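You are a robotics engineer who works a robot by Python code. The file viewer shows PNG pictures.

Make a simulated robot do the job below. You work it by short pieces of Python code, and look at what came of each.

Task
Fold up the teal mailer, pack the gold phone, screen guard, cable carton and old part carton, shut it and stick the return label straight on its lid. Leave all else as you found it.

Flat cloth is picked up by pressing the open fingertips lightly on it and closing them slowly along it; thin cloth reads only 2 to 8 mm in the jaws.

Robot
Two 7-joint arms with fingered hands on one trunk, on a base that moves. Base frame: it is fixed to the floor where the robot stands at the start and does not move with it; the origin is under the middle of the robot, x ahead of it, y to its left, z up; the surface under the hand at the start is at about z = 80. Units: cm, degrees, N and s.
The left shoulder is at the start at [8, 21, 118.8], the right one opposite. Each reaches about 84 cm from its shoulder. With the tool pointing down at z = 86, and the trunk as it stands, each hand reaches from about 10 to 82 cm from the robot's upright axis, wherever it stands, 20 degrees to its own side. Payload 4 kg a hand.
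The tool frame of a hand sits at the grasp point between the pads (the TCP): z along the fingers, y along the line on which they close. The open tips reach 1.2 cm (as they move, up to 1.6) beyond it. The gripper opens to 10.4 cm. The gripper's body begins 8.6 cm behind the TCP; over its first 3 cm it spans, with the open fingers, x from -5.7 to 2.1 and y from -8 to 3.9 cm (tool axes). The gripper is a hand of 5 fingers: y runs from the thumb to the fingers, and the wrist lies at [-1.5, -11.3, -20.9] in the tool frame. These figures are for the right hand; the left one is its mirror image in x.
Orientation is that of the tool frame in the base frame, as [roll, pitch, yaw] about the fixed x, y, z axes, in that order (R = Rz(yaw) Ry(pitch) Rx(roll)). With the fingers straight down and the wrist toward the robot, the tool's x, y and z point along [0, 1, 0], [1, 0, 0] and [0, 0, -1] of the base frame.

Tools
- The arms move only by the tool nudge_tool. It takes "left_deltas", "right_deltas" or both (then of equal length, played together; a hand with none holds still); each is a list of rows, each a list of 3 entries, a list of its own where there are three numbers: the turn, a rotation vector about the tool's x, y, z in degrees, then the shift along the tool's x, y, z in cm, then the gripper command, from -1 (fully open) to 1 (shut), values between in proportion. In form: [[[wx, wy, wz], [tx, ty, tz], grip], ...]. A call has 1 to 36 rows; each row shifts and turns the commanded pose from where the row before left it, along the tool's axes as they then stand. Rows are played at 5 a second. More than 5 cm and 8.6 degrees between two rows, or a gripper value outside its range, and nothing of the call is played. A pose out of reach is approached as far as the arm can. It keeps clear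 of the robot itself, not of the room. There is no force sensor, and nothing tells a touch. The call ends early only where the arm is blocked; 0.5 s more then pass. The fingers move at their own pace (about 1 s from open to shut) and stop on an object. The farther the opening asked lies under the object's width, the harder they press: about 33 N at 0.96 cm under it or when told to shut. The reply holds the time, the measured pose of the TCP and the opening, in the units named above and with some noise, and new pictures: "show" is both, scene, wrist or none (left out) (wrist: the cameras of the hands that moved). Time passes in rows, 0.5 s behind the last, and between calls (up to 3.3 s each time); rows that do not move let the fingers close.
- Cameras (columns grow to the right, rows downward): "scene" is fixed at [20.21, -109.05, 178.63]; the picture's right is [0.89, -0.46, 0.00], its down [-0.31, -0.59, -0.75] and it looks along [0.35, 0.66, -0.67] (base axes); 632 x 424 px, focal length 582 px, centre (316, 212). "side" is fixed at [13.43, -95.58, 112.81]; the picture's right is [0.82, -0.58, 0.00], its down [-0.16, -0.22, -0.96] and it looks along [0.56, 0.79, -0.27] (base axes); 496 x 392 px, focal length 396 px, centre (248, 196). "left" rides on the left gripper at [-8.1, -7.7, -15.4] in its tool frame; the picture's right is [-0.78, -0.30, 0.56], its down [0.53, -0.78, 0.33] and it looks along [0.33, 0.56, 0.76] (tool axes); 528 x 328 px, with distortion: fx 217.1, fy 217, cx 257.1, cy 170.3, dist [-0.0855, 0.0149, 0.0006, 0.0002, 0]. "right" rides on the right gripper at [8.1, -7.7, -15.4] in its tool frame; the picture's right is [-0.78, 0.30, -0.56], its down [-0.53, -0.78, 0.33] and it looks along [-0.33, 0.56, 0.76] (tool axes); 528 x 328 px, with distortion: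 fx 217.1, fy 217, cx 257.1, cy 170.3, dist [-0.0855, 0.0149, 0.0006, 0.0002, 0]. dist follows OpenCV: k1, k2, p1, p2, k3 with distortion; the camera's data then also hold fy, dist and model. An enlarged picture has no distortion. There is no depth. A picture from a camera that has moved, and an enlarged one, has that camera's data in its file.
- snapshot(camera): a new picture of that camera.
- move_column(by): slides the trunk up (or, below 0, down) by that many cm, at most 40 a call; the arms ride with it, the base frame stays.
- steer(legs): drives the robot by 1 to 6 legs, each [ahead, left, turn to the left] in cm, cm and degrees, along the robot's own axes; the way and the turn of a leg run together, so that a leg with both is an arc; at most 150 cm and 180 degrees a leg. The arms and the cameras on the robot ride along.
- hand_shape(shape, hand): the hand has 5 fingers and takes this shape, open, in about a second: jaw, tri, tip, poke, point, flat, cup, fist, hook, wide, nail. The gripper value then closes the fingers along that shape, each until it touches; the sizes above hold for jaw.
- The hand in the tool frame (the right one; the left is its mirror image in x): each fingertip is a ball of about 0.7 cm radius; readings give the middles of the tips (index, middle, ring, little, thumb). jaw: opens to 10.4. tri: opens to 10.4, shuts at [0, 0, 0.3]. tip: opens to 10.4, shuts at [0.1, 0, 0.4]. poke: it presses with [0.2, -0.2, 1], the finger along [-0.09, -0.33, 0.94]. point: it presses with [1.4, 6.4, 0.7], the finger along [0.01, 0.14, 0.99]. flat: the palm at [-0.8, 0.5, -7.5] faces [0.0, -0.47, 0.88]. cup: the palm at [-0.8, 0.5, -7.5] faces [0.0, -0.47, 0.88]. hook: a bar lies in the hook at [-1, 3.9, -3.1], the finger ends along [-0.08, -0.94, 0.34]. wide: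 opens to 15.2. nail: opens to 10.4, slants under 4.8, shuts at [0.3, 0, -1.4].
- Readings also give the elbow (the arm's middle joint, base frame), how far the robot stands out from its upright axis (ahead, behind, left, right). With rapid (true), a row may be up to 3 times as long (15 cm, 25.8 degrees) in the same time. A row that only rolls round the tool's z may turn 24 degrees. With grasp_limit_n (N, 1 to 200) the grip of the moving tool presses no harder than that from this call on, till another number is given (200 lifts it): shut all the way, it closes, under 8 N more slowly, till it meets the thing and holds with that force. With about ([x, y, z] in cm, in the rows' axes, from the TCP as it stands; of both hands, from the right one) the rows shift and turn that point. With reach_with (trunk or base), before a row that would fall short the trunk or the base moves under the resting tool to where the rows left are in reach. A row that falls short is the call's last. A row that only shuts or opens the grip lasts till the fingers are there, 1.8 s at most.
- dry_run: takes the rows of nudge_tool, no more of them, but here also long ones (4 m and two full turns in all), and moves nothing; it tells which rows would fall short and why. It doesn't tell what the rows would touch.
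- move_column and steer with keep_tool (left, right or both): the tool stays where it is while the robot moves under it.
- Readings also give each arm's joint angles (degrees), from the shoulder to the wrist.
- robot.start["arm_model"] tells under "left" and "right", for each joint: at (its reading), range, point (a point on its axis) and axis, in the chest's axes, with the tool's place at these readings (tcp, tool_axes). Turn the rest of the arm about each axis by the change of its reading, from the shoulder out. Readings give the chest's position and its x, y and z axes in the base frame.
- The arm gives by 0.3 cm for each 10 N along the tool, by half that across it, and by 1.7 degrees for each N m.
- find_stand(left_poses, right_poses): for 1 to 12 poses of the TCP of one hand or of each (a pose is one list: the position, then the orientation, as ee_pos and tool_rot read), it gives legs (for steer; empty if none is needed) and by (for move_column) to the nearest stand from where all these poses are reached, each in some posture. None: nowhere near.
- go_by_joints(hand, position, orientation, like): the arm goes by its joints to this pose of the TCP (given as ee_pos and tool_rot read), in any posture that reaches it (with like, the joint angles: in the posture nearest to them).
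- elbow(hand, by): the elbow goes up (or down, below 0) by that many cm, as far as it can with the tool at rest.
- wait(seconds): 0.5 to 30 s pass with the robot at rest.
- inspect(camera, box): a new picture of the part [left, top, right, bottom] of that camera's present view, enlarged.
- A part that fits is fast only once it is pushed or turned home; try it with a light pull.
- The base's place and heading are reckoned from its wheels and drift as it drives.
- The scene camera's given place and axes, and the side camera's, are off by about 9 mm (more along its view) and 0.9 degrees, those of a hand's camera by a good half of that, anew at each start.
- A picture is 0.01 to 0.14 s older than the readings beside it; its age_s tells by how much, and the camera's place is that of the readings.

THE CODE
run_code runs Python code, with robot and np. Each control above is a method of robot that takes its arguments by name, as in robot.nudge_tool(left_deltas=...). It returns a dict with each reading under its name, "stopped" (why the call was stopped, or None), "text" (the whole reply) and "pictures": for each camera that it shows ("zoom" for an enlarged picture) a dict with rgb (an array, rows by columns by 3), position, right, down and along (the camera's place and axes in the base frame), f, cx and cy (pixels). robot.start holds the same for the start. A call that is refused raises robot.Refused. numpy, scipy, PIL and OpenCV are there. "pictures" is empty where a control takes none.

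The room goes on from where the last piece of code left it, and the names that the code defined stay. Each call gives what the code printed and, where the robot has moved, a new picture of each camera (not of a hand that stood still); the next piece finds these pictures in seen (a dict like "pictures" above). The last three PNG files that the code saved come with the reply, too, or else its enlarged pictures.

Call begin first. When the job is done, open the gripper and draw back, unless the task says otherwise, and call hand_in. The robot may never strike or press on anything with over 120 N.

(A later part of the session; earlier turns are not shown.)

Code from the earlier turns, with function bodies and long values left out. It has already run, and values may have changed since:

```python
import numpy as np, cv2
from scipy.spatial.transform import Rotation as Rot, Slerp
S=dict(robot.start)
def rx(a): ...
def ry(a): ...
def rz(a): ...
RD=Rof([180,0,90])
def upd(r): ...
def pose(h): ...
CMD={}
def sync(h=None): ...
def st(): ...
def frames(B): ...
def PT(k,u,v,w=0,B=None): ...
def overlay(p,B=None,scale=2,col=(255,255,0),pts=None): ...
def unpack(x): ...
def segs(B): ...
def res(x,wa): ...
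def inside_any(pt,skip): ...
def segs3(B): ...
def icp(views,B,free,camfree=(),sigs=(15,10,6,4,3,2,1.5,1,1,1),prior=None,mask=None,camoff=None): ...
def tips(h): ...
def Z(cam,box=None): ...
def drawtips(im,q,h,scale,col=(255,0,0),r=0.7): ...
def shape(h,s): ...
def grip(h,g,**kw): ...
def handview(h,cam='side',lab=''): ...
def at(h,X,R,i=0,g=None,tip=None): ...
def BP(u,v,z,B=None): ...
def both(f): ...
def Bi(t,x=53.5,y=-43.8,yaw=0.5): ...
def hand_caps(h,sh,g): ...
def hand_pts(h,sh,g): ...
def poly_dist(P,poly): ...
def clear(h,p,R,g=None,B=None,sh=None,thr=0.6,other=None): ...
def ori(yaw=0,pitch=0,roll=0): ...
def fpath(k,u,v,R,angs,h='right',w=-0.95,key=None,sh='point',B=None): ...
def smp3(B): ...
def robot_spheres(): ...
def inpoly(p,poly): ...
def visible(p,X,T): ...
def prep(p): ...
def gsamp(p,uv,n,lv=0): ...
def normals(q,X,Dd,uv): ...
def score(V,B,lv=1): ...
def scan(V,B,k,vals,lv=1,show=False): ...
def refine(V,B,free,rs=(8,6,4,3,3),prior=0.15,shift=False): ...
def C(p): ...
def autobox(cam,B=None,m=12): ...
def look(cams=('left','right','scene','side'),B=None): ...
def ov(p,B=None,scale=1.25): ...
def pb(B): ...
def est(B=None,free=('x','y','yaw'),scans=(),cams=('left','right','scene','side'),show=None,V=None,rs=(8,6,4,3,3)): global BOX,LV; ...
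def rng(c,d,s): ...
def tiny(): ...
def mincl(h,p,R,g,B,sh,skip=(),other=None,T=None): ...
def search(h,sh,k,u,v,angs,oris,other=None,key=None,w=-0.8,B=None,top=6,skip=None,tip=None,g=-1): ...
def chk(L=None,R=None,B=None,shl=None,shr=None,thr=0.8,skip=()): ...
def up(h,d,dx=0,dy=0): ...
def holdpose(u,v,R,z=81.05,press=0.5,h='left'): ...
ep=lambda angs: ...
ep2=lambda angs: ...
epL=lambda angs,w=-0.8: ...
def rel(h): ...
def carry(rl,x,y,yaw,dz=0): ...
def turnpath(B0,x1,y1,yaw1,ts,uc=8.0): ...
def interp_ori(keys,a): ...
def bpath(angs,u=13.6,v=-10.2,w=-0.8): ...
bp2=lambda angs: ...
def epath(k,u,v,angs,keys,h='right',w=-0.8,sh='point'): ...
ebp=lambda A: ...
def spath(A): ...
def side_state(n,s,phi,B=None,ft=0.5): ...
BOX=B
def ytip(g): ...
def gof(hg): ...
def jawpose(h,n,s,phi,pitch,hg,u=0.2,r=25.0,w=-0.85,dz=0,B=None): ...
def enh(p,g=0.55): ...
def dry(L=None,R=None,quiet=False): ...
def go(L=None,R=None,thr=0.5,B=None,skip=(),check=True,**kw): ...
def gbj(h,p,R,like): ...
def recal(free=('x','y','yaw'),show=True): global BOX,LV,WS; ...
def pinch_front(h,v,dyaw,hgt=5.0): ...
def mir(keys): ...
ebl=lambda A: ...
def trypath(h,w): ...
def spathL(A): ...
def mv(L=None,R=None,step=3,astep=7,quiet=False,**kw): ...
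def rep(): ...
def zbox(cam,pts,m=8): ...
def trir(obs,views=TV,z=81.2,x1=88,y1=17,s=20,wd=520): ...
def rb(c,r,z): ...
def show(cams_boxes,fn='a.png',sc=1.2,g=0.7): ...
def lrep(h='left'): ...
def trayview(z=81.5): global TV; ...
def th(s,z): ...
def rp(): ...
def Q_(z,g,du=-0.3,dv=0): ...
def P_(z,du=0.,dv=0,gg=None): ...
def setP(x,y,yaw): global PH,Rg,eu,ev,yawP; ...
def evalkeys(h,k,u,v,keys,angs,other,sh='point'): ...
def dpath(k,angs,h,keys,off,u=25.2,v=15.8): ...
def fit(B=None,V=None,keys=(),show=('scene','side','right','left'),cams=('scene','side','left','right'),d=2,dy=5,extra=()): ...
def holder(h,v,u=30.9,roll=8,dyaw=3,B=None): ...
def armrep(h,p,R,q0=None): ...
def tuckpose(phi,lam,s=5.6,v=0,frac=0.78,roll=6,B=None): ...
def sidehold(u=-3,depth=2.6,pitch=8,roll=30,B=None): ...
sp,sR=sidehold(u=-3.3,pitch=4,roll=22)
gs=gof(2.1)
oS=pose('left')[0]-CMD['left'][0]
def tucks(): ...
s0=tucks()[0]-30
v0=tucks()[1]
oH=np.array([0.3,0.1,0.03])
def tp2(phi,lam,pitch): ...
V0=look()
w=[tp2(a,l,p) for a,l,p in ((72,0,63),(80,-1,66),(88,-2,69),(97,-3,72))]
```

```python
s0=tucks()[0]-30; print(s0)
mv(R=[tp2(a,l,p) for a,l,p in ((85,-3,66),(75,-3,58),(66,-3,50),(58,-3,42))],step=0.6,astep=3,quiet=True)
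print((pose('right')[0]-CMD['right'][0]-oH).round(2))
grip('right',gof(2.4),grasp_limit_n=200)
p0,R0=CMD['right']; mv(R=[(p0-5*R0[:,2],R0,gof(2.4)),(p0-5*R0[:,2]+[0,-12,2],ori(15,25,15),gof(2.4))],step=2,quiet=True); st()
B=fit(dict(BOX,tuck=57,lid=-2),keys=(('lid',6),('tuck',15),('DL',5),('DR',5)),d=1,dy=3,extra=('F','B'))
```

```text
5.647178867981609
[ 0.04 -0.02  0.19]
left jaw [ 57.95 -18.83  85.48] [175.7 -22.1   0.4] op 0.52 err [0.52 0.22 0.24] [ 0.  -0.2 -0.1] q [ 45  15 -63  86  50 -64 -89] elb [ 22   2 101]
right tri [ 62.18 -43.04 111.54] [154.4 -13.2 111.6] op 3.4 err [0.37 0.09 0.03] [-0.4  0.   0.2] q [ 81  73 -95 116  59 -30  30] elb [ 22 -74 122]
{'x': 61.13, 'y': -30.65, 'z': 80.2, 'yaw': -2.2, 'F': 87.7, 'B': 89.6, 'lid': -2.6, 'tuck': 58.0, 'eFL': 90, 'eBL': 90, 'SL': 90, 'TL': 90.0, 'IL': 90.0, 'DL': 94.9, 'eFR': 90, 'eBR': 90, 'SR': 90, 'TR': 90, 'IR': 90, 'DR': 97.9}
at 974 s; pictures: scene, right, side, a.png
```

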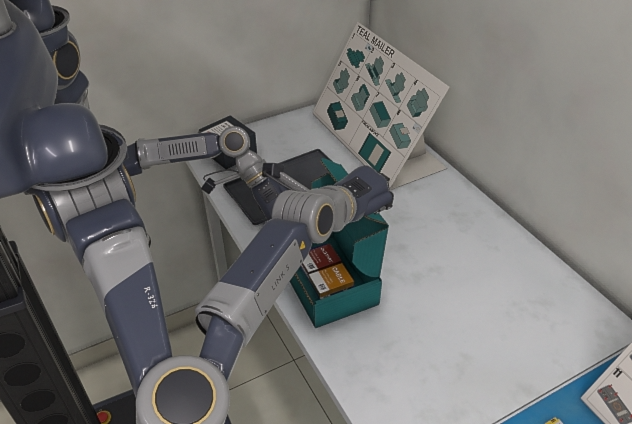

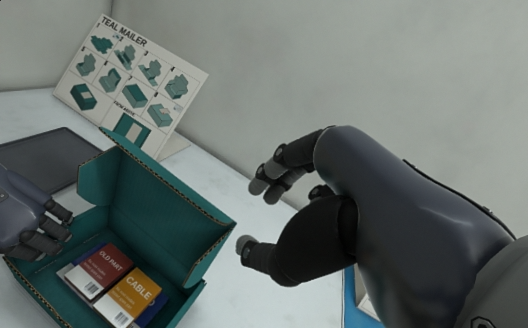

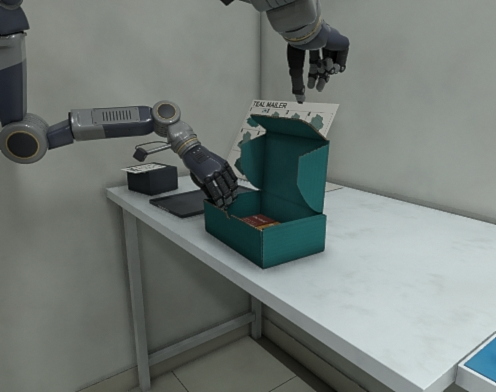

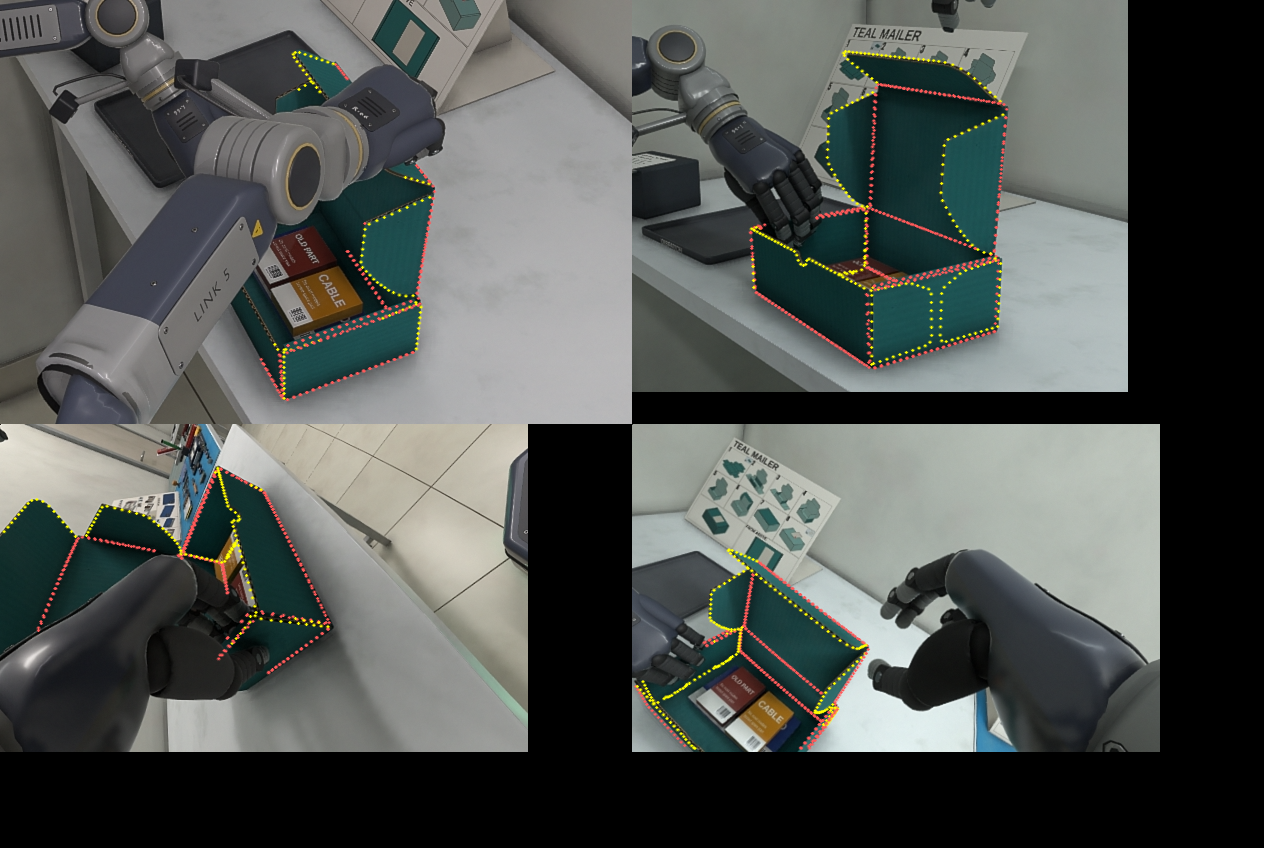

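```python
grip('left',gs,grasp_limit_n=200)
p0,R0=CMD['left']; mv(L=[(p0-7*R0[:,2],R0,gs),(p0-7*R0[:,2]+[0,12,7],ori(-50,0,0),gs)],step=2,quiet=True)
B=fit(dict(BOX,F=89,B=88.8),keys=(('lid',6),('tuck',8),('DL',5),('DR',5)),d=1,dy=3,extra=('F','B'))
def backstop(v=0.5,z=84.2,gap=0.0,rollx=-45,pitch=-54,B=None):
    B=B or BOX; R=rz(B['yaw'])@rx(rollx)@ry(-pitch)@RD
    return BP(7.7+0.87+gap,v,z,B)-R@np.array([1.03,10.6,-1.8]),R
Bc=dict(BOX,lid=58,tuck=104)
for rollx,pitch in ((-45,-54),(-55,-54),(-45,-45),(-60,-45)):
    bp_,bR=backstop(rollx=rollx,pitch=pitch)
    print(rollx,pitch,bp_.round(1),armrep('left',bp_,bR,[30,40,-45,50,40,-80,0]),clear('left',bp_,bR,-1,Bc,'flat',thr=0.8))
gw=gof(3.9); TT=np.array([0,-4.0,0.26])
def thp(lam,phi,s,pitch,B=None,v=0):
    Bt=dict(B or BOX,lid=lam,tuck=phi); R=ori(Bt['yaw'],pitch,0)
    return PT('tuck',30+s,v,-0.87,Bt)-R@TT,R,Bt
for lam,phi,s,pt in ((-2,58,5.4,-8),(10,64,5.2,-5),(22,69,5.1,0),(35,72,4.9,5),(48,75,4.8,10),(57,85,4.6,16),(57,104,4.4,20),(66,103,4.3,26)):
    p,R_,Bt=thp(lam,phi,s,pt); print(lam,phi,p.round(1),clear('right',p,R_,gw,Bt,'jaw',thr=0.9,other=(bp_,bR,-1,'flat')),armrep('right',p,R_))
print(S['chest position'],S['trunk travel left (down, up)'])
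```

```text
{'x': 61.23, 'y': -30.6, 'z': 80.2, 'yaw': -2.4, 'F': 89.8, 'B': 89.8, 'lid': -2.8, 'tuck': 57.7, 'eFL': 90, 'eBL': 90, 'SL': 90, 'TL': 90.0, 'IL': 90.0, 'DL': 94.1, 'eFR': 90, 'eBR': 90, 'SR': 90, 'TR': 90, 'IR': 90, 'DR': 97.6}
-45 -54 [ 62.2 -25.6  90.2] (array([ -6.,  62., -22.,   5.,  65., -86., -13.]), np.float64(0.01), [[45.0, -5.0, 115.0], [55.0, -7.0, 113.0], [73.0, -10.0, 104.0]]) {'i2:B': -0.8, 'm1:B': -0.0, 'i1:B': -0.7, 'm0:B': 0.1, 'm2:B': 0.0, 'l1:B': -0.3, 'r1:B': -0.1, 'i0:B': 0.6, 'l0:B': -0.1, 'r0:B': 0.0, 'l2:B': -0.3, 'r2:B': -0.1, 'i2:lid': -0.4, 'm1:lid': 0.4, 'i1:lid': -0.6, 'm0:lid': 0.2, 'i0:lid': 0.5, 'l0:lid': 0.2, 'r0:lid': 0.2, 'l0:DL': 0.8}
-55 -54 [ 62.3 -24.6  89.4] (array([ -3.,  60., -17.,   2.,  69., -87., -22.]), np.float64(1.18), [[45.0, -4.0, 114.0], [54.0, -5.0, 111.0], [72.0, -6.0, 101.0]]) {'i2:B': -0.8, 'm1:B': -0.0, 'i1:B': -0.7, 'm0:B': 0.1, 'm2:B': 0.0, 'l1:B': -0.3, 'palm:B': 0.1, 'r1:B': -0.1, 'i0:B': 0.2, 'l0:B': -0.1, 'r0:B': 0.1, 'l2:B': -0.3, 'r2:B': -0.1, 'i2:lid': -0.3, 'm1:lid': 0.7, 'i1:lid': -0.5, 'm0:lid': 0.3, 'palm:lid': 0.4, 'i0:lid': 0.2, 'l0:lid': 0.7, 'r0:lid': 0.4, 'palm:eBL': 0.3, 'l0:eBL': 0.5, 'palm:SL': 0.1, 'l0:SL': 0.5, 'palm:TL': 0.4, 'palm:IL': 0.8, 'l0:IL': 0.8, 'palm:DL': 0.6}
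-45 -45 [ 61.1 -26.4  89.3] (array([  3.,  46., -31.,  37.,  68., -81.,   1.]), np.float64(0.0), [[40.0, -1.0, 109.0], [49.0, -4.0, 108.0], [69.0, -10.0, 104.0]]) {'i2:B': -0.7, 'm1:B': -0.5, 'i1:B': -0.8, 'm0:B': -0.6, 'm2:B': -0.1, 'l1:B': -0.9, 'r1:B': -0.7, 'i0:B': 0.4, 'l0:B': -0.8, 'r0:B': -0.9, 'l2:B': -0.8, 'r2:B': -0.4, 'i2:lid': -0.4, 'm1:lid': -0.1, 'i1:lid': -0.8, 'm0:lid': -0.6, 'palm:lid': 0.4, 'r1:lid': 0.7, 'i0:lid': 0.1, 'l0:lid': -0.9, 'r0:lid': -0.9, 'l0:eBL': 0.6, 'l0:SL': 0.8, 'l0:TL': 0.2, 'l0:IL': 0.1, 'palm:DL': 0.4, 'l0:DL': -0.2}
-60 -45 [ 61.1 -25.2  88.2] (array([  1.,  48., -19.,  18.,  76., -83., -20.]), np.float64(0.0), [[41.0, -2.0, 109.0], [50.0, -3.0, 107.0], [69.0, -5.0, 98.0]]) {'i2:B': -0.7, 'm1:B': -0.5, 'i1:B': -0.8, 'm0:B': -0.9, 'm2:B': -0.1, 'l1:B': -0.9, 'palm:B': -0.9, 'r1:B': -0.7, 'i0:B': -0.3, 'l0:B': -0.8, 'r0:B': -1.0, 'l2:B': -0.8, 'r2:B': -0.4, 'i2:lid': -0.2, 'm1:lid': 0.7, 'i1:lid': -0.9, 'm0:lid': -0.8, 'palm:lid': -1.3, 'i0:lid': -0.5, 'l0:lid': 0.8, 'r0:lid': -0.6, 'r0:eBL': 0.4, 'palm:eBL': -0.7, 'l0:eBL': -0.8, 'r0:SL': 0.7, 'palm:SL': -0.8, 'l0:SL': -0.9, 'r0:TL': 0.1, 'palm:TL': -1.0, 'l0:TL': 0.4, 'r0:IL': -0.1, 'palm:IL': -1.0, 'l0:IL': -0.7, 'r0:DL': -0.2, 'palm:DL': -1.2, 'l0:DL': 0.4}
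-2 58 [ 69.4 -30.9 105.7] {'t2:tuck': -0.1} (array([ 23.,  88., -93.,  81.,  62., -72.,  66.]), np.float64(0.0), [[47.0, -59.0, 130.0], [50.0, -49.0, 130.0], [61.0, -32.0, 128.0]])
10 64 [ 65.6 -30.8 104.3] {'t2:tuck': -0.1} (array([ 27.,  84., -94.,  93.,  53., -75.,  74.]), np.float64(0.0), [[46.0, -60.0, 128.0], [48.0, -51.0, 128.0], [56.0, -32.0, 126.0]])
22 69 [ 62.3 -30.6 102.3] {'t2:tuck': -0.1} (array([ 30.,  75., -94., 103.,  38., -81.,  80.]), np.float64(0.0), [[44.0, -61.0, 123.0], [45.0, -51.0, 124.0], [51.0, -32.0, 123.0]])
35 72 [ 59.5 -30.5  99.7] {'t2:tuck': -0.1} (array([ 33.,  62., -96., 109.,  20., -85.,  80.]), np.float64(0.0), [[41.0, -61.0, 117.0], [42.0, -51.0, 119.0], [46.0, -31.0, 120.0]])
48 75 [ 57.4 -30.4  96.6] {'i2:lid': 0.9, 'm2:lid': 0.9, 't2:tuck': -0.1} (array([  39.,   46., -101.,  111.,   -1.,  -85.,   76.]), np.float64(0.0), [[36.0, -60.0, 111.0], [37.0, -51.0, 113.0], [43.0, -31.0, 115.0]])
57 85 [ 56.8 -30.4  94. ] {'i2:lid': 0.5, 'm2:lid': 0.5, 'r2:lid': 0.8, 't2:tuck': -0.1} (array([  49.,   32., -109.,  109.,  -20.,  -77.,   72.]), np.float64(0.0), [[29.0, -59.0, 106.0], [32.0, -50.0, 109.0], [40.0, -31.0, 111.0]])
57 104 [ 58.  -30.5  93.5] {'i2:lid': 0.9, 'm2:lid': 0.9, 't2:tuck': -0.1} (array([  53.,   29., -111.,  107.,  -27.,  -72.,   72.]), np.float64(0.0), [[28.0, -58.0, 105.0], [31.0, -49.0, 108.0], [40.0, -31.0, 109.0]])
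66 103 [ 57.3 -30.4  91.7] {'i2:lid': 0.7, 'm2:lid': 0.7, 't1:tuck': 0.9, 't2:tuck': -0.1} (array([  59.,   28., -122.,  103.,  -39.,  -69.,   82.]), np.float64(0.0), [[26.0, -59.0, 105.0], [29.0, -50.0, 107.0], [38.0, -31.0, 106.0]])
[12.13, -23.94, 131.16] [-68.5, 15.5]
at 978 s; pictures: scene, left, side, a.png
```

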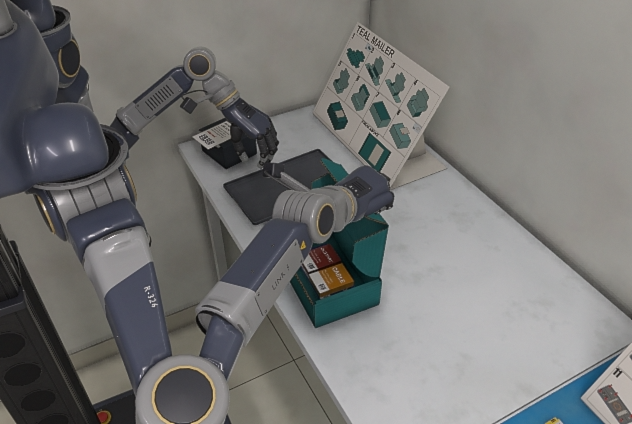

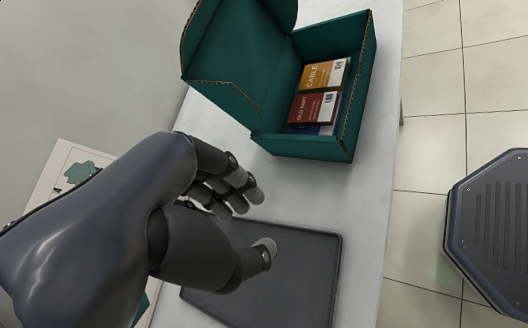

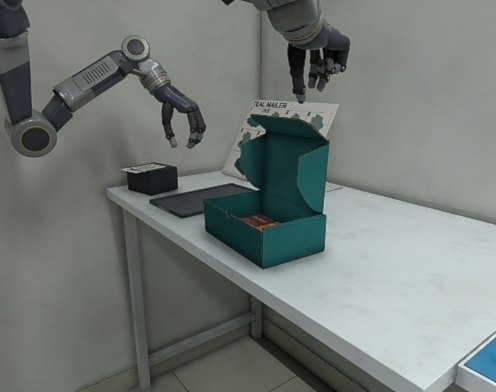

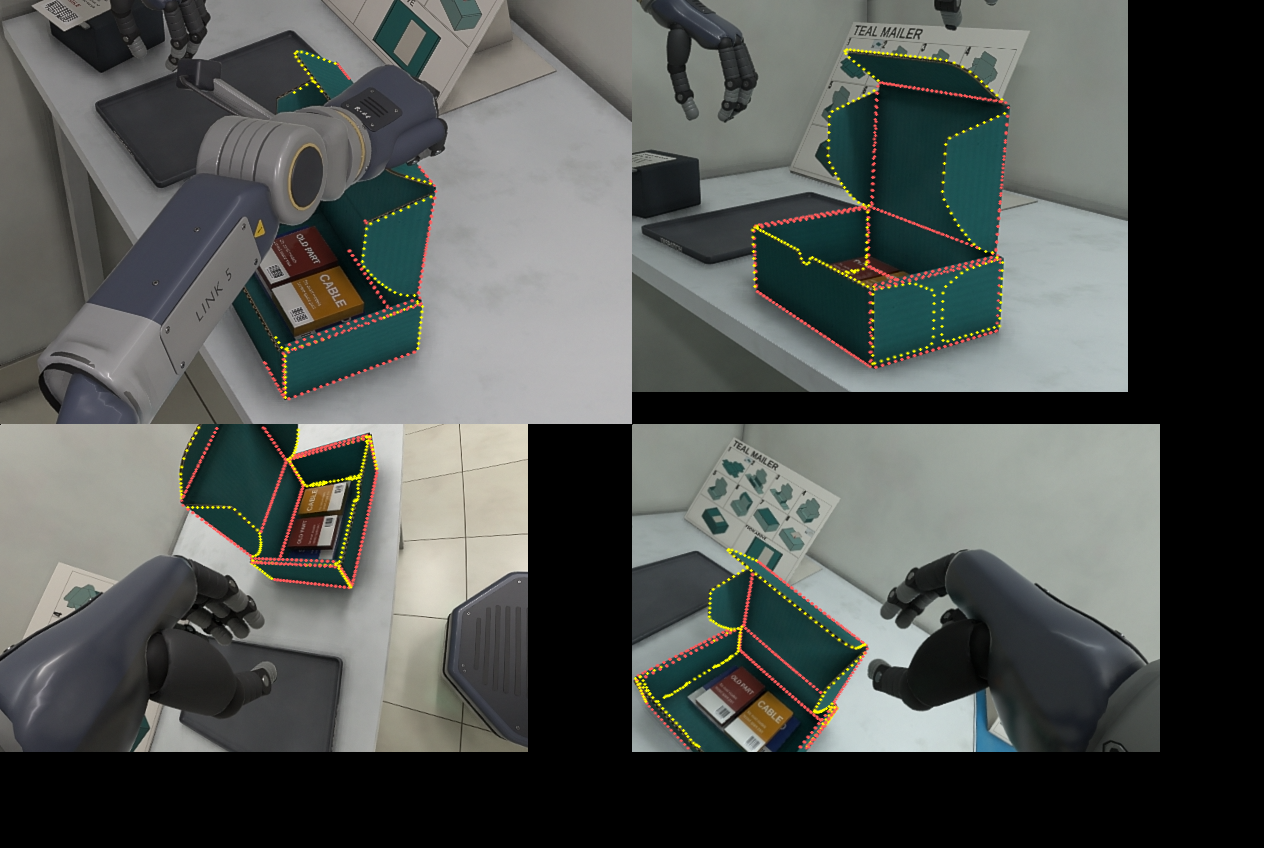

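```python
r=upd(robot.move_column(by=-7,keep_tool='both')); print(r['stopped']); st(); sync(); print(S['chest position'])
def backstop(v=0.0,z=84.0,gap=0.0,rollx=-42,pitch=-56,B=None):
    B=B or BOX; R=rz(B['yaw'])@rx(rollx)@ry(-pitch)@RD
    return BP(7.7+0.87+gap,v,z,B)-R@np.array([1.03,10.6,-1.8]),R
for rollx,pitch,gap in ((-42,-56,0.6),(-35,-56,0.6),(-50,-56,0.6),(-42,-52,0.8)):
    bp_,bR=backstop(rollx=rollx,pitch=pitch,gap=gap)
    print(rollx,pitch,bp_.round(1),armrep('left',bp_,bR,[30,40,-45,50,40,-80,0]),clear('left',bp_,bR,-1,Bc,'flat',thr=0.5))
for lam,phi,s,pt in ((-2,58,5.4,-8),(35,72,4.9,5),(57,104,4.4,20),(66,103,4.3,26)):
    p,R_,Bt=thp(lam,phi,s,pt); print(lam,phi,armrep('right',p,R_))
shape('left','flat'); print(S['left_fingertips'])
tiny()
```

```text
None
left jaw [55.14 -6.47 98.75] [179.6   0.2  40.4] op 2.76 err [0.32 0.08 0.03] [-0.4 -0.1  0.4] q [  49   34  -46  113   54 -100  -25] elb [28  9 98]
right tri [ 62.03 -43.11 111.57] [154.4 -13.2 111.6] op 3.4 err [0.22 0.02 0.06] [-0.4  0.   0.2] q [ 79  83 -84 118  72 -36  32] elb [ 23 -75 120]
[12.07, -23.98, 124.05]
-42 -56 [ 63.  -26.2  90.5] (array([ -4.,  63., -26.,  20.,  66., -95.,   1.]), np.float64(0.0), [[46.0, -4.0, 108.0], [55.0, -7.0, 109.0], [75.0, -11.0, 105.0]]) {'i2:B': -0.2, 'i1:B': -0.0, 'l1:B': 0.5, 'l2:B': 0.4, 'i2:lid': 0.3, 'i1:lid': 0.1}
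-35 -56 [ 63. -27.  91.] (array([ -6.,  64., -29.,  22.,  63., -95.,   8.]), np.float64(0.0), [[46.0, -5.0, 109.0], [55.0, -8.0, 110.0], [75.0, -14.0, 107.0]]) {'i2:B': -0.2, 'i1:B': -0.0, 'l1:B': 0.4, 'l2:B': 0.4, 'i2:lid': 0.3, 'i1:lid': 0.1}
-50 -56 [ 63.1 -25.4  89.8] (array([ -4.,  63., -22.,  13.,  69., -95.,  -8.]), np.float64(0.0), [[46.0, -4.0, 108.0], [55.0, -6.0, 108.0], [75.0, -9.0, 102.0]]) {'i2:B': -0.2, 'i1:B': -0.0, 'l1:B': 0.5, 'l2:B': 0.4, 'i2:lid': 0.3, 'i1:lid': 0.2}
-42 -52 [ 62.7 -26.6  90.1] (array([ -1.,  58., -29.,  32.,  67., -93.,   7.]), np.float64(0.0), [[44.0, -2.0, 106.0], [53.0, -6.0, 107.0], [73.0, -11.0, 105.0]]) {'i2:B': -0.0, 'i1:B': 0.0, 'l1:B': 0.3, 'l0:B': 0.5, 'l2:B': 0.3, 'i2:lid': 0.3, 'i1:lid': 0.1}
-2 58 (array([ 23.,  99., -91.,  81.,  73., -75.,  63.]), np.float64(0.0), [[47.0, -58.0, 129.0], [50.0, -49.0, 128.0], [61.0, -32.0, 128.0]])
35 72 (array([ 30.,  82., -94., 113.,  38., -87.,  87.]), np.float64(0.0), [[45.0, -61.0, 120.0], [44.0, -52.0, 120.0], [46.0, -31.0, 120.0]])
57 104 (array([  38.,   50., -105.,  116.,   -9.,  -88.,   82.]), np.float64(0.0), [[37.0, -61.0, 105.0], [37.0, -51.0, 107.0], [40.0, -31.0, 109.0]])
66 103 (array([  45.,   40., -113.,  114.,  -26.,  -84.,   82.]), np.float64(0.0), [[33.0, -61.0, 102.0], [34.0, -51.0, 104.0], [38.0, -31.0, 106.0]])
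[[-1.12, 9.39, -2.15], [0.94, 10.29, -1.58], [3.26, 9.22, -1.92], [5.37, 6.95, -2.95], [-4.6, 5.4, -4.64]]
at 981 s; pictures: scene, left, side, a.png
```

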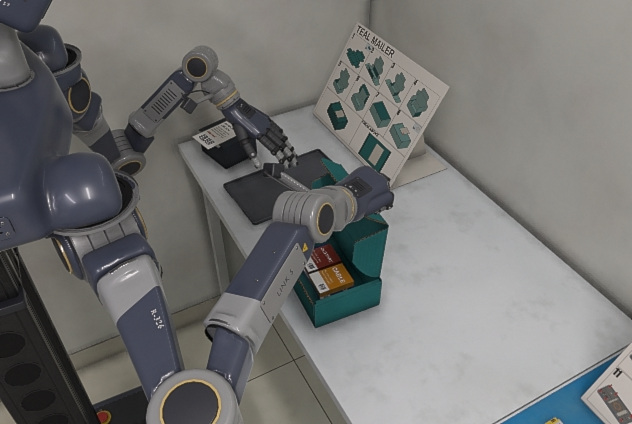

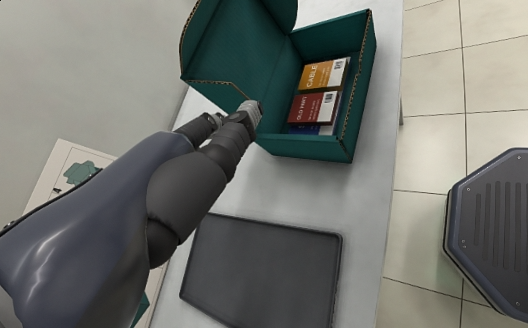

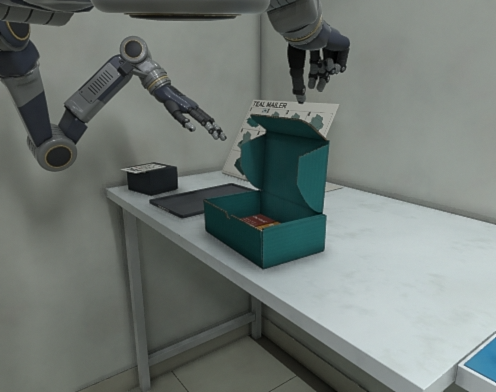

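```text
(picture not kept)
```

```python
shape('right','jaw'); oH=np.array([0.3,0.08,0.03])
def TH(lam,phi,s,pt,d=(0,0,0)):
    p,R_,_=thp(lam,phi,s,pt); return (p-oH+np.array(d),R_,gw)
go(R=[TH(-3,58,5.4,-3,(0,-3,5)),TH(-3,58,5.4,-3,(0,0,1.0))],step=2.5,quiet=True)
TT=np.array(S['right_fingertips'][4]); print(TT,S['right_fingertips'][:2],(pose('right')[0]-CMD['right'][0]).round(2))
w=[TH(-3,58,5.4,-3),TH(4,61,5.3,-2),TH(11,64,5.2,0),TH(18,67,5.15,2),TH(25,70,5.1,4),TH(33,72,5.0,6)]
go(R=w,step=0.7,astep=3,check=False)
B=fit(dict(BOX,lid=33,tuck=71),keys=(('lid',8),('tuck',12),('DL',5),('DR',5)),d=1,dy=3)
```

```text
right clear
[-0.07 -3.82  0.25] [[0.6, 3.78, 0.42], [-1.09, 3.94, 0.38]] [ 0.08 -0.01 -0.05]
left flat [55.12 -6.47 98.62] [179.5   0.2  40.3] op 0.0 err [-0.02  0.   -0.13] [-0.1 -0.1 -0.1] q [ 49  34 -46 113  53 -99 -25] elb [28  9 99]
right jaw [ 59.34 -30.44 100.21] [174.   -0.2  87.5] op 6.46 err [0.01 0.1  0.04] [ 0.2 -0.  -0.1] q [  29   93 -101  114   44  -80   97] elb [ 44 -62 126]
{'x': 61.24, 'y': -30.59, 'z': 80.2, 'yaw': -2.6, 'F': 89.8, 'B': 89.8, 'lid': 29.2, 'tuck': 79.5, 'eFL': 90, 'eBL': 90, 'SL': 90, 'TL': 90.0, 'IL': 90.0, 'DL': 92.2, 'eFR': 90, 'eBR': 90, 'SR': 90, 'TR': 90, 'IR': 90, 'DR': 98.0}
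at 989 s; pictures: scene, right, left, side, a.png
```

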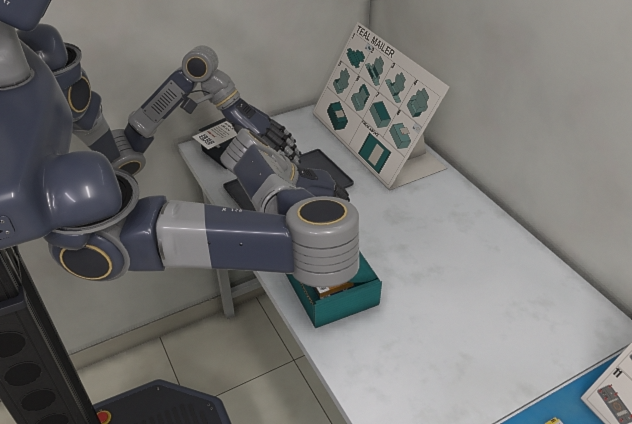

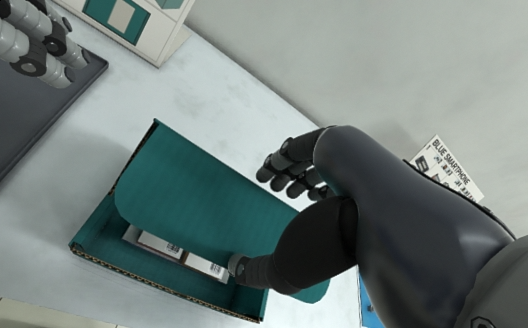

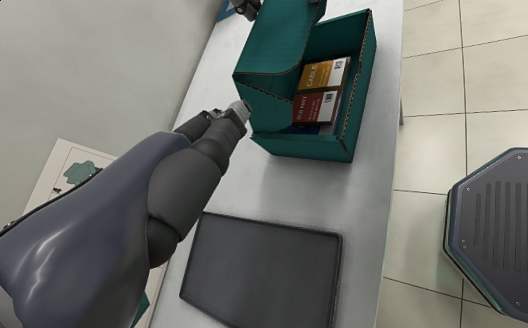

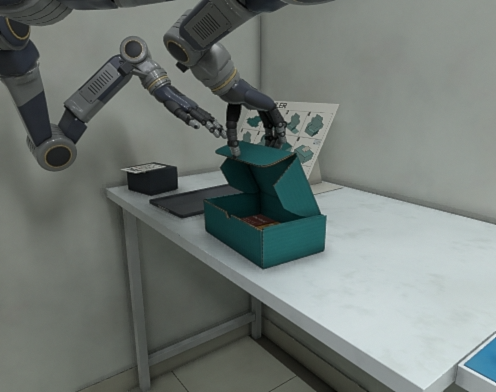

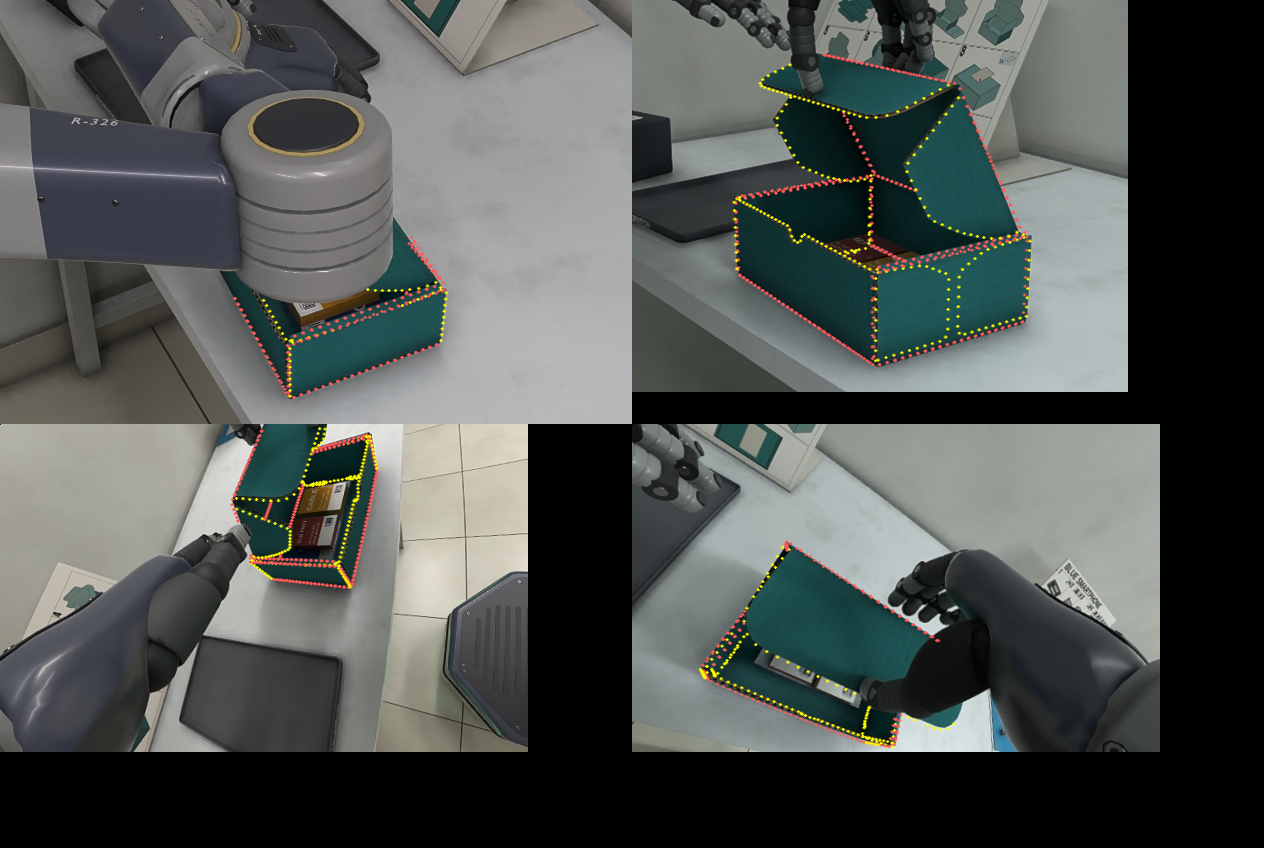

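```python
def thumb_in(k='tuck',i=4):
    return (np.linalg.inv(frames(BOX)[k])@np.r_[tips('right')[i],1])[:3].round(2)
print(thumb_in(),S['right_fingertips'][4])
oH=np.array([0.08,0.05,0.0])
w=[TH(25,70,5.1,4),TH(18,67,5.15,2),TH(11,64,5.2,0),TH(4,60,5.3,-2),TH(4,60,5.3,-2,(0.5,0,1.2))]
mv(R=w,step=0.9,astep=3,quiet=True)
B=fit(dict(BOX,lid=5,tuck=58),keys=(('lid',8),('tuck',8)),d=1,dy=3)
```

```text
[36.39  0.08 -1.13] [0.02, -4.03, 0.25]
{'x': 61.2, 'y': -30.58, 'z': 80.2, 'yaw': -2.6, 'F': 89.8, 'B': 89.8, 'lid': 11.1, 'tuck': 58.2, 'eFL': 90, 'eBL': 90, 'SL': 90, 'TL': 90.0, 'IL': 90.0, 'DL': 92.2, 'eFR': 90, 'eBR': 90, 'SR': 90, 'TR': 90, 'IR': 90, 'DR': 98.0}
at 993 s; pictures: scene, right, side, a.png
```

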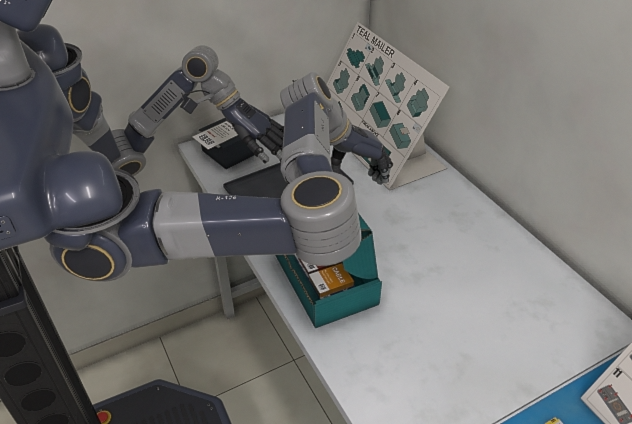

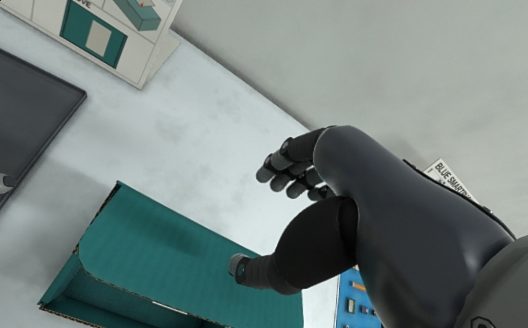

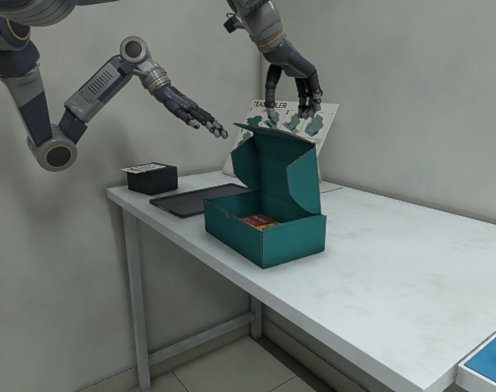

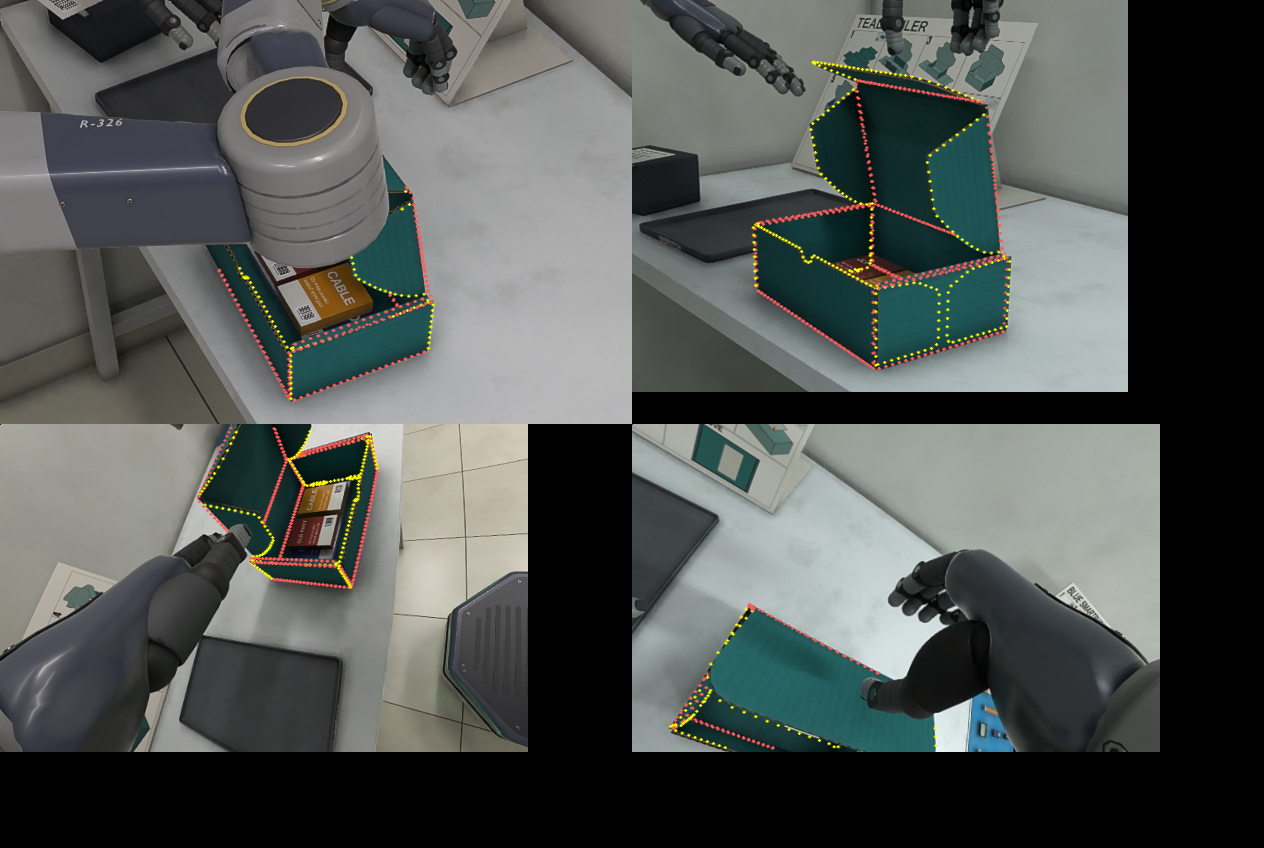

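```python
WT=-1.08
def thp(lam,phi,s,pitch,B=None,v=0):
    Bt=dict(B or BOX,lid=lam,tuck=phi); R=ori(Bt['yaw'],pitch,0)
    return PT('tuck',30+s,v,WT,Bt)-R@TT,R,Bt
w=[TH(11,58,4.3,0,(0,0,0.8)),TH(11,58,4.3,0),TH(20,61.5,4.3,2),TH(30,65.5,4.3,4),TH(40,68.5,4.3,8),TH(48,70.5,4.3,12)]
go(R=w,step=0.7,astep=3,check=False)
B=fit(dict(BOX,lid=48,tuck=71),keys=(('lid',8),('tuck',12),('DL',5),('DR',5)),d=1,dy=3); print(thumb_in(),thumb_in('lid',0),thumb_in('lid',1))
```

```text
left flat [55.13 -6.46 98.61] [179.7   0.2  40.4] op 0.0 err [-0.01  0.01 -0.14] [ 0.1  0.1 -0. ] q [ 49  34 -46 113  53 -99 -25] elb [28  9 99]
right jaw [ 57.24 -30.33  97.58] [168.3  -0.3  87.2] op 6.4 err [-0.03  0.06  0.1 ] [ 0.3  0.3 -0.2] q [  26   89 -110  119   30  -84  108] elb [ 45 -61 124]
{'x': 61.2, 'y': -30.62, 'z': 80.2, 'yaw': -2.5, 'F': 89.8, 'B': 89.8, 'lid': 44.6, 'tuck': 73.6, 'eFL': 90, 'eBL': 90, 'SL': 90, 'TL': 90.0, 'IL': 90.0, 'DL': 92.6, 'eFR': 90, 'eBR': 90, 'SR': 90, 'TR': 90, 'IR': 90, 'DR': 99.7}
[35.4   0.16 -1.01] [28.07  0.7  -1.67] [28.02 -1.01 -1.82]
at 998 s; pictures: scene, right, side, a.png
```

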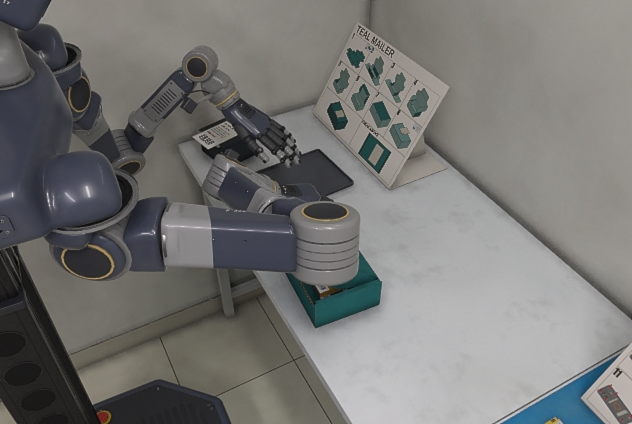

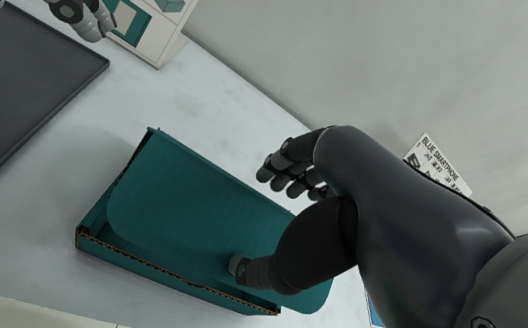

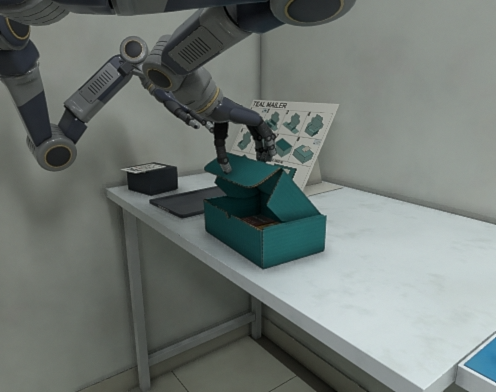

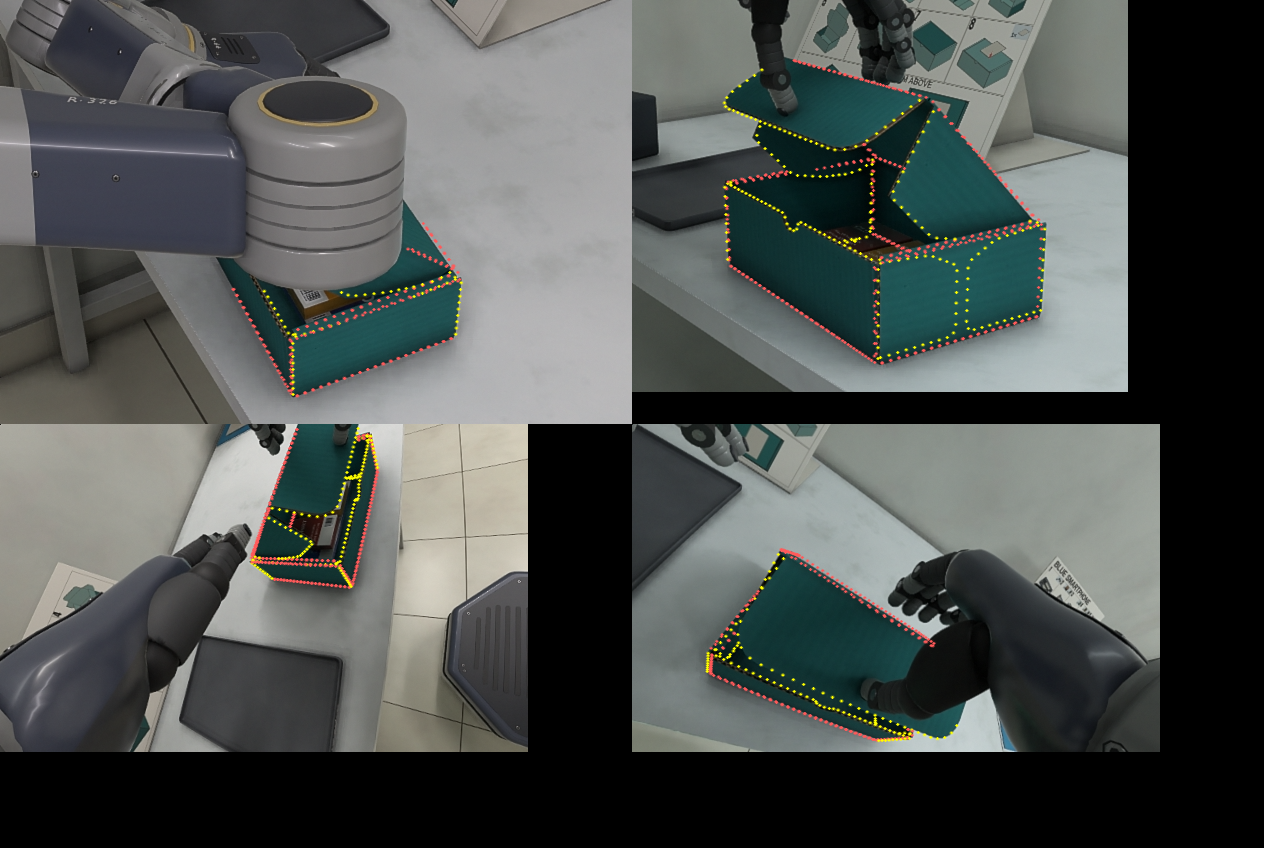

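```python
FT=np.array(S['left_fingertips'])[:4]
def backstop(v=0.0,z=84.0,gap=0.0,rollx=-42,pitch=-55,tw=0,B=None):
    B=B or BOX; R=rz(B['yaw'])@rx(rollx)@ry(-pitch)@RD@Rot.from_rotvec(np.radians(tw)*np.array([0,0.77,0.64])).as_matrix()
    n=rz(B['yaw'])@[1,0,0]; p=BP(7.65,v,z,B)-R@FT[1]
    d=(p+FT@R.T-BP(7.65,v,z,B))@n
    p=p+n*(0.87+gap-d[:3].min()); return p,R,(d-d[:3].min()).round(2)
for tw in (-8,0,8): print(tw,backstop(tw=tw)[2])
tw=min((-10,-7,-4,0,4,7,10),key=lambda t:np.ptp(backstop(tw=t)[2]))
bp_,bR,d=backstop(v=-1.0,tw=tw); print(tw,d,bp_,(bp_+FT@bR.T).round(1))
w=[(bp_+[0,14,11],bR,-1),(bp_+[1.8,4,4],bR,-1),(bp_+[1.5,0,0],bR,-1)]
chk(L=w); print(trypath('left',w+[(bp_,bR,-1)]), armrep('left',bp_+[1.8,0,0],bR,[0,60,-26,20,66,-95,0]))
tiny()
```

```text
-8 [ 0.54  0.39  0.   -0.58]
0 [ 0.    0.16  0.07 -0.19]
8 [0.   0.48 0.69 0.75]
0 [ 0.    0.16  0.07 -0.19] [ 62.27 -27.35  90.37] [[ 69.5 -32.9  86.4]
 [ 69.7 -32.   84. ]
 [ 69.8 -29.6  83.3]
 [ 69.6 -26.2  83.7]]
left clear
every row is in reach (array([ -7.,  67., -26.,  11.,  66., -92.,  -2.]), np.float64(0.0), [[47.0, -5.0, 110.0], [56.0, -8.0, 110.0], [75.0, -12.0, 105.0]])
at 998 s; pictures: scene, side, a.png
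```

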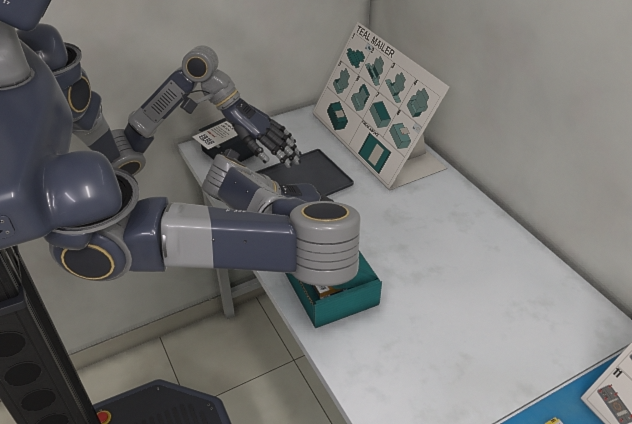

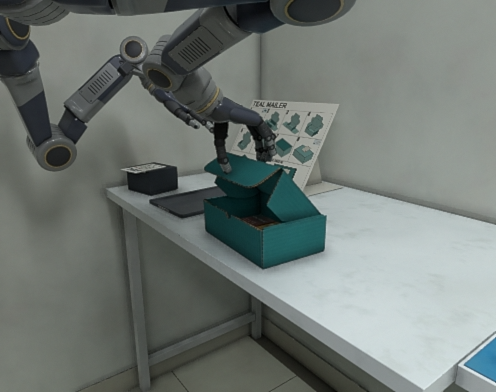

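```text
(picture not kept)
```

```python
mv(L=w,step=2.5,astep=7,quiet=True); st(); FT=np.array(S['left_fingertips'])[:4]
oB=pose('left')[0]-CMD['left'][0]
bp_,bR,d=backstop(v=-1.0,gap=0.1); print(d)
mv(L=[(bp_-oB,bR,-1)],step=0.4,quiet=True); print(tips('left').round(2))
B=fit(keys=(('lid',4),('tuck',6)),d=1,dy=3)
```

```text
left flat [ 63.66 -27.3   90.26] [-124.3   41.9   87.7] op 0.0 err [-0.11  0.05 -0.11] [ 0.1  0.5 -0.3] q [ -6  66 -39  14  79 -91   0] elb [ 46  -5 111]
right jaw [ 57.27 -30.36  97.59] [168.2  -0.1  87.3] op 6.37 err [-0.    0.03  0.11] [ 0.1  0.2 -0.1] q [  26   89 -110  119   30  -84  108] elb [ 45 -61 124]
[ 0.    0.16  0.07 -0.19]
[[ 69.64 -32.83  86.3 ]
 [ 69.82 -31.94  83.9 ]
 [ 69.84 -29.59  83.25]
 [ 69.75 -26.21  83.56]
 [ 69.23 -32.    91.54]]
{'x': 61.17, 'y': -30.64, 'z': 80.2, 'yaw': -2.4, 'F': 89.8, 'B': 89.8, 'lid': 44.3, 'tuck': 73.1, 'eFL': 90, 'eBL': 90, 'SL': 90, 'TL': 90.0, 'IL': 90.0, 'DL': 92.6, 'eFR': 90, 'eBR': 90, 'SR': 90, 'TR': 90, 'IR': 90, 'DR': 99.7}
at 1004 s; pictures: scene, left, side, a.png
```

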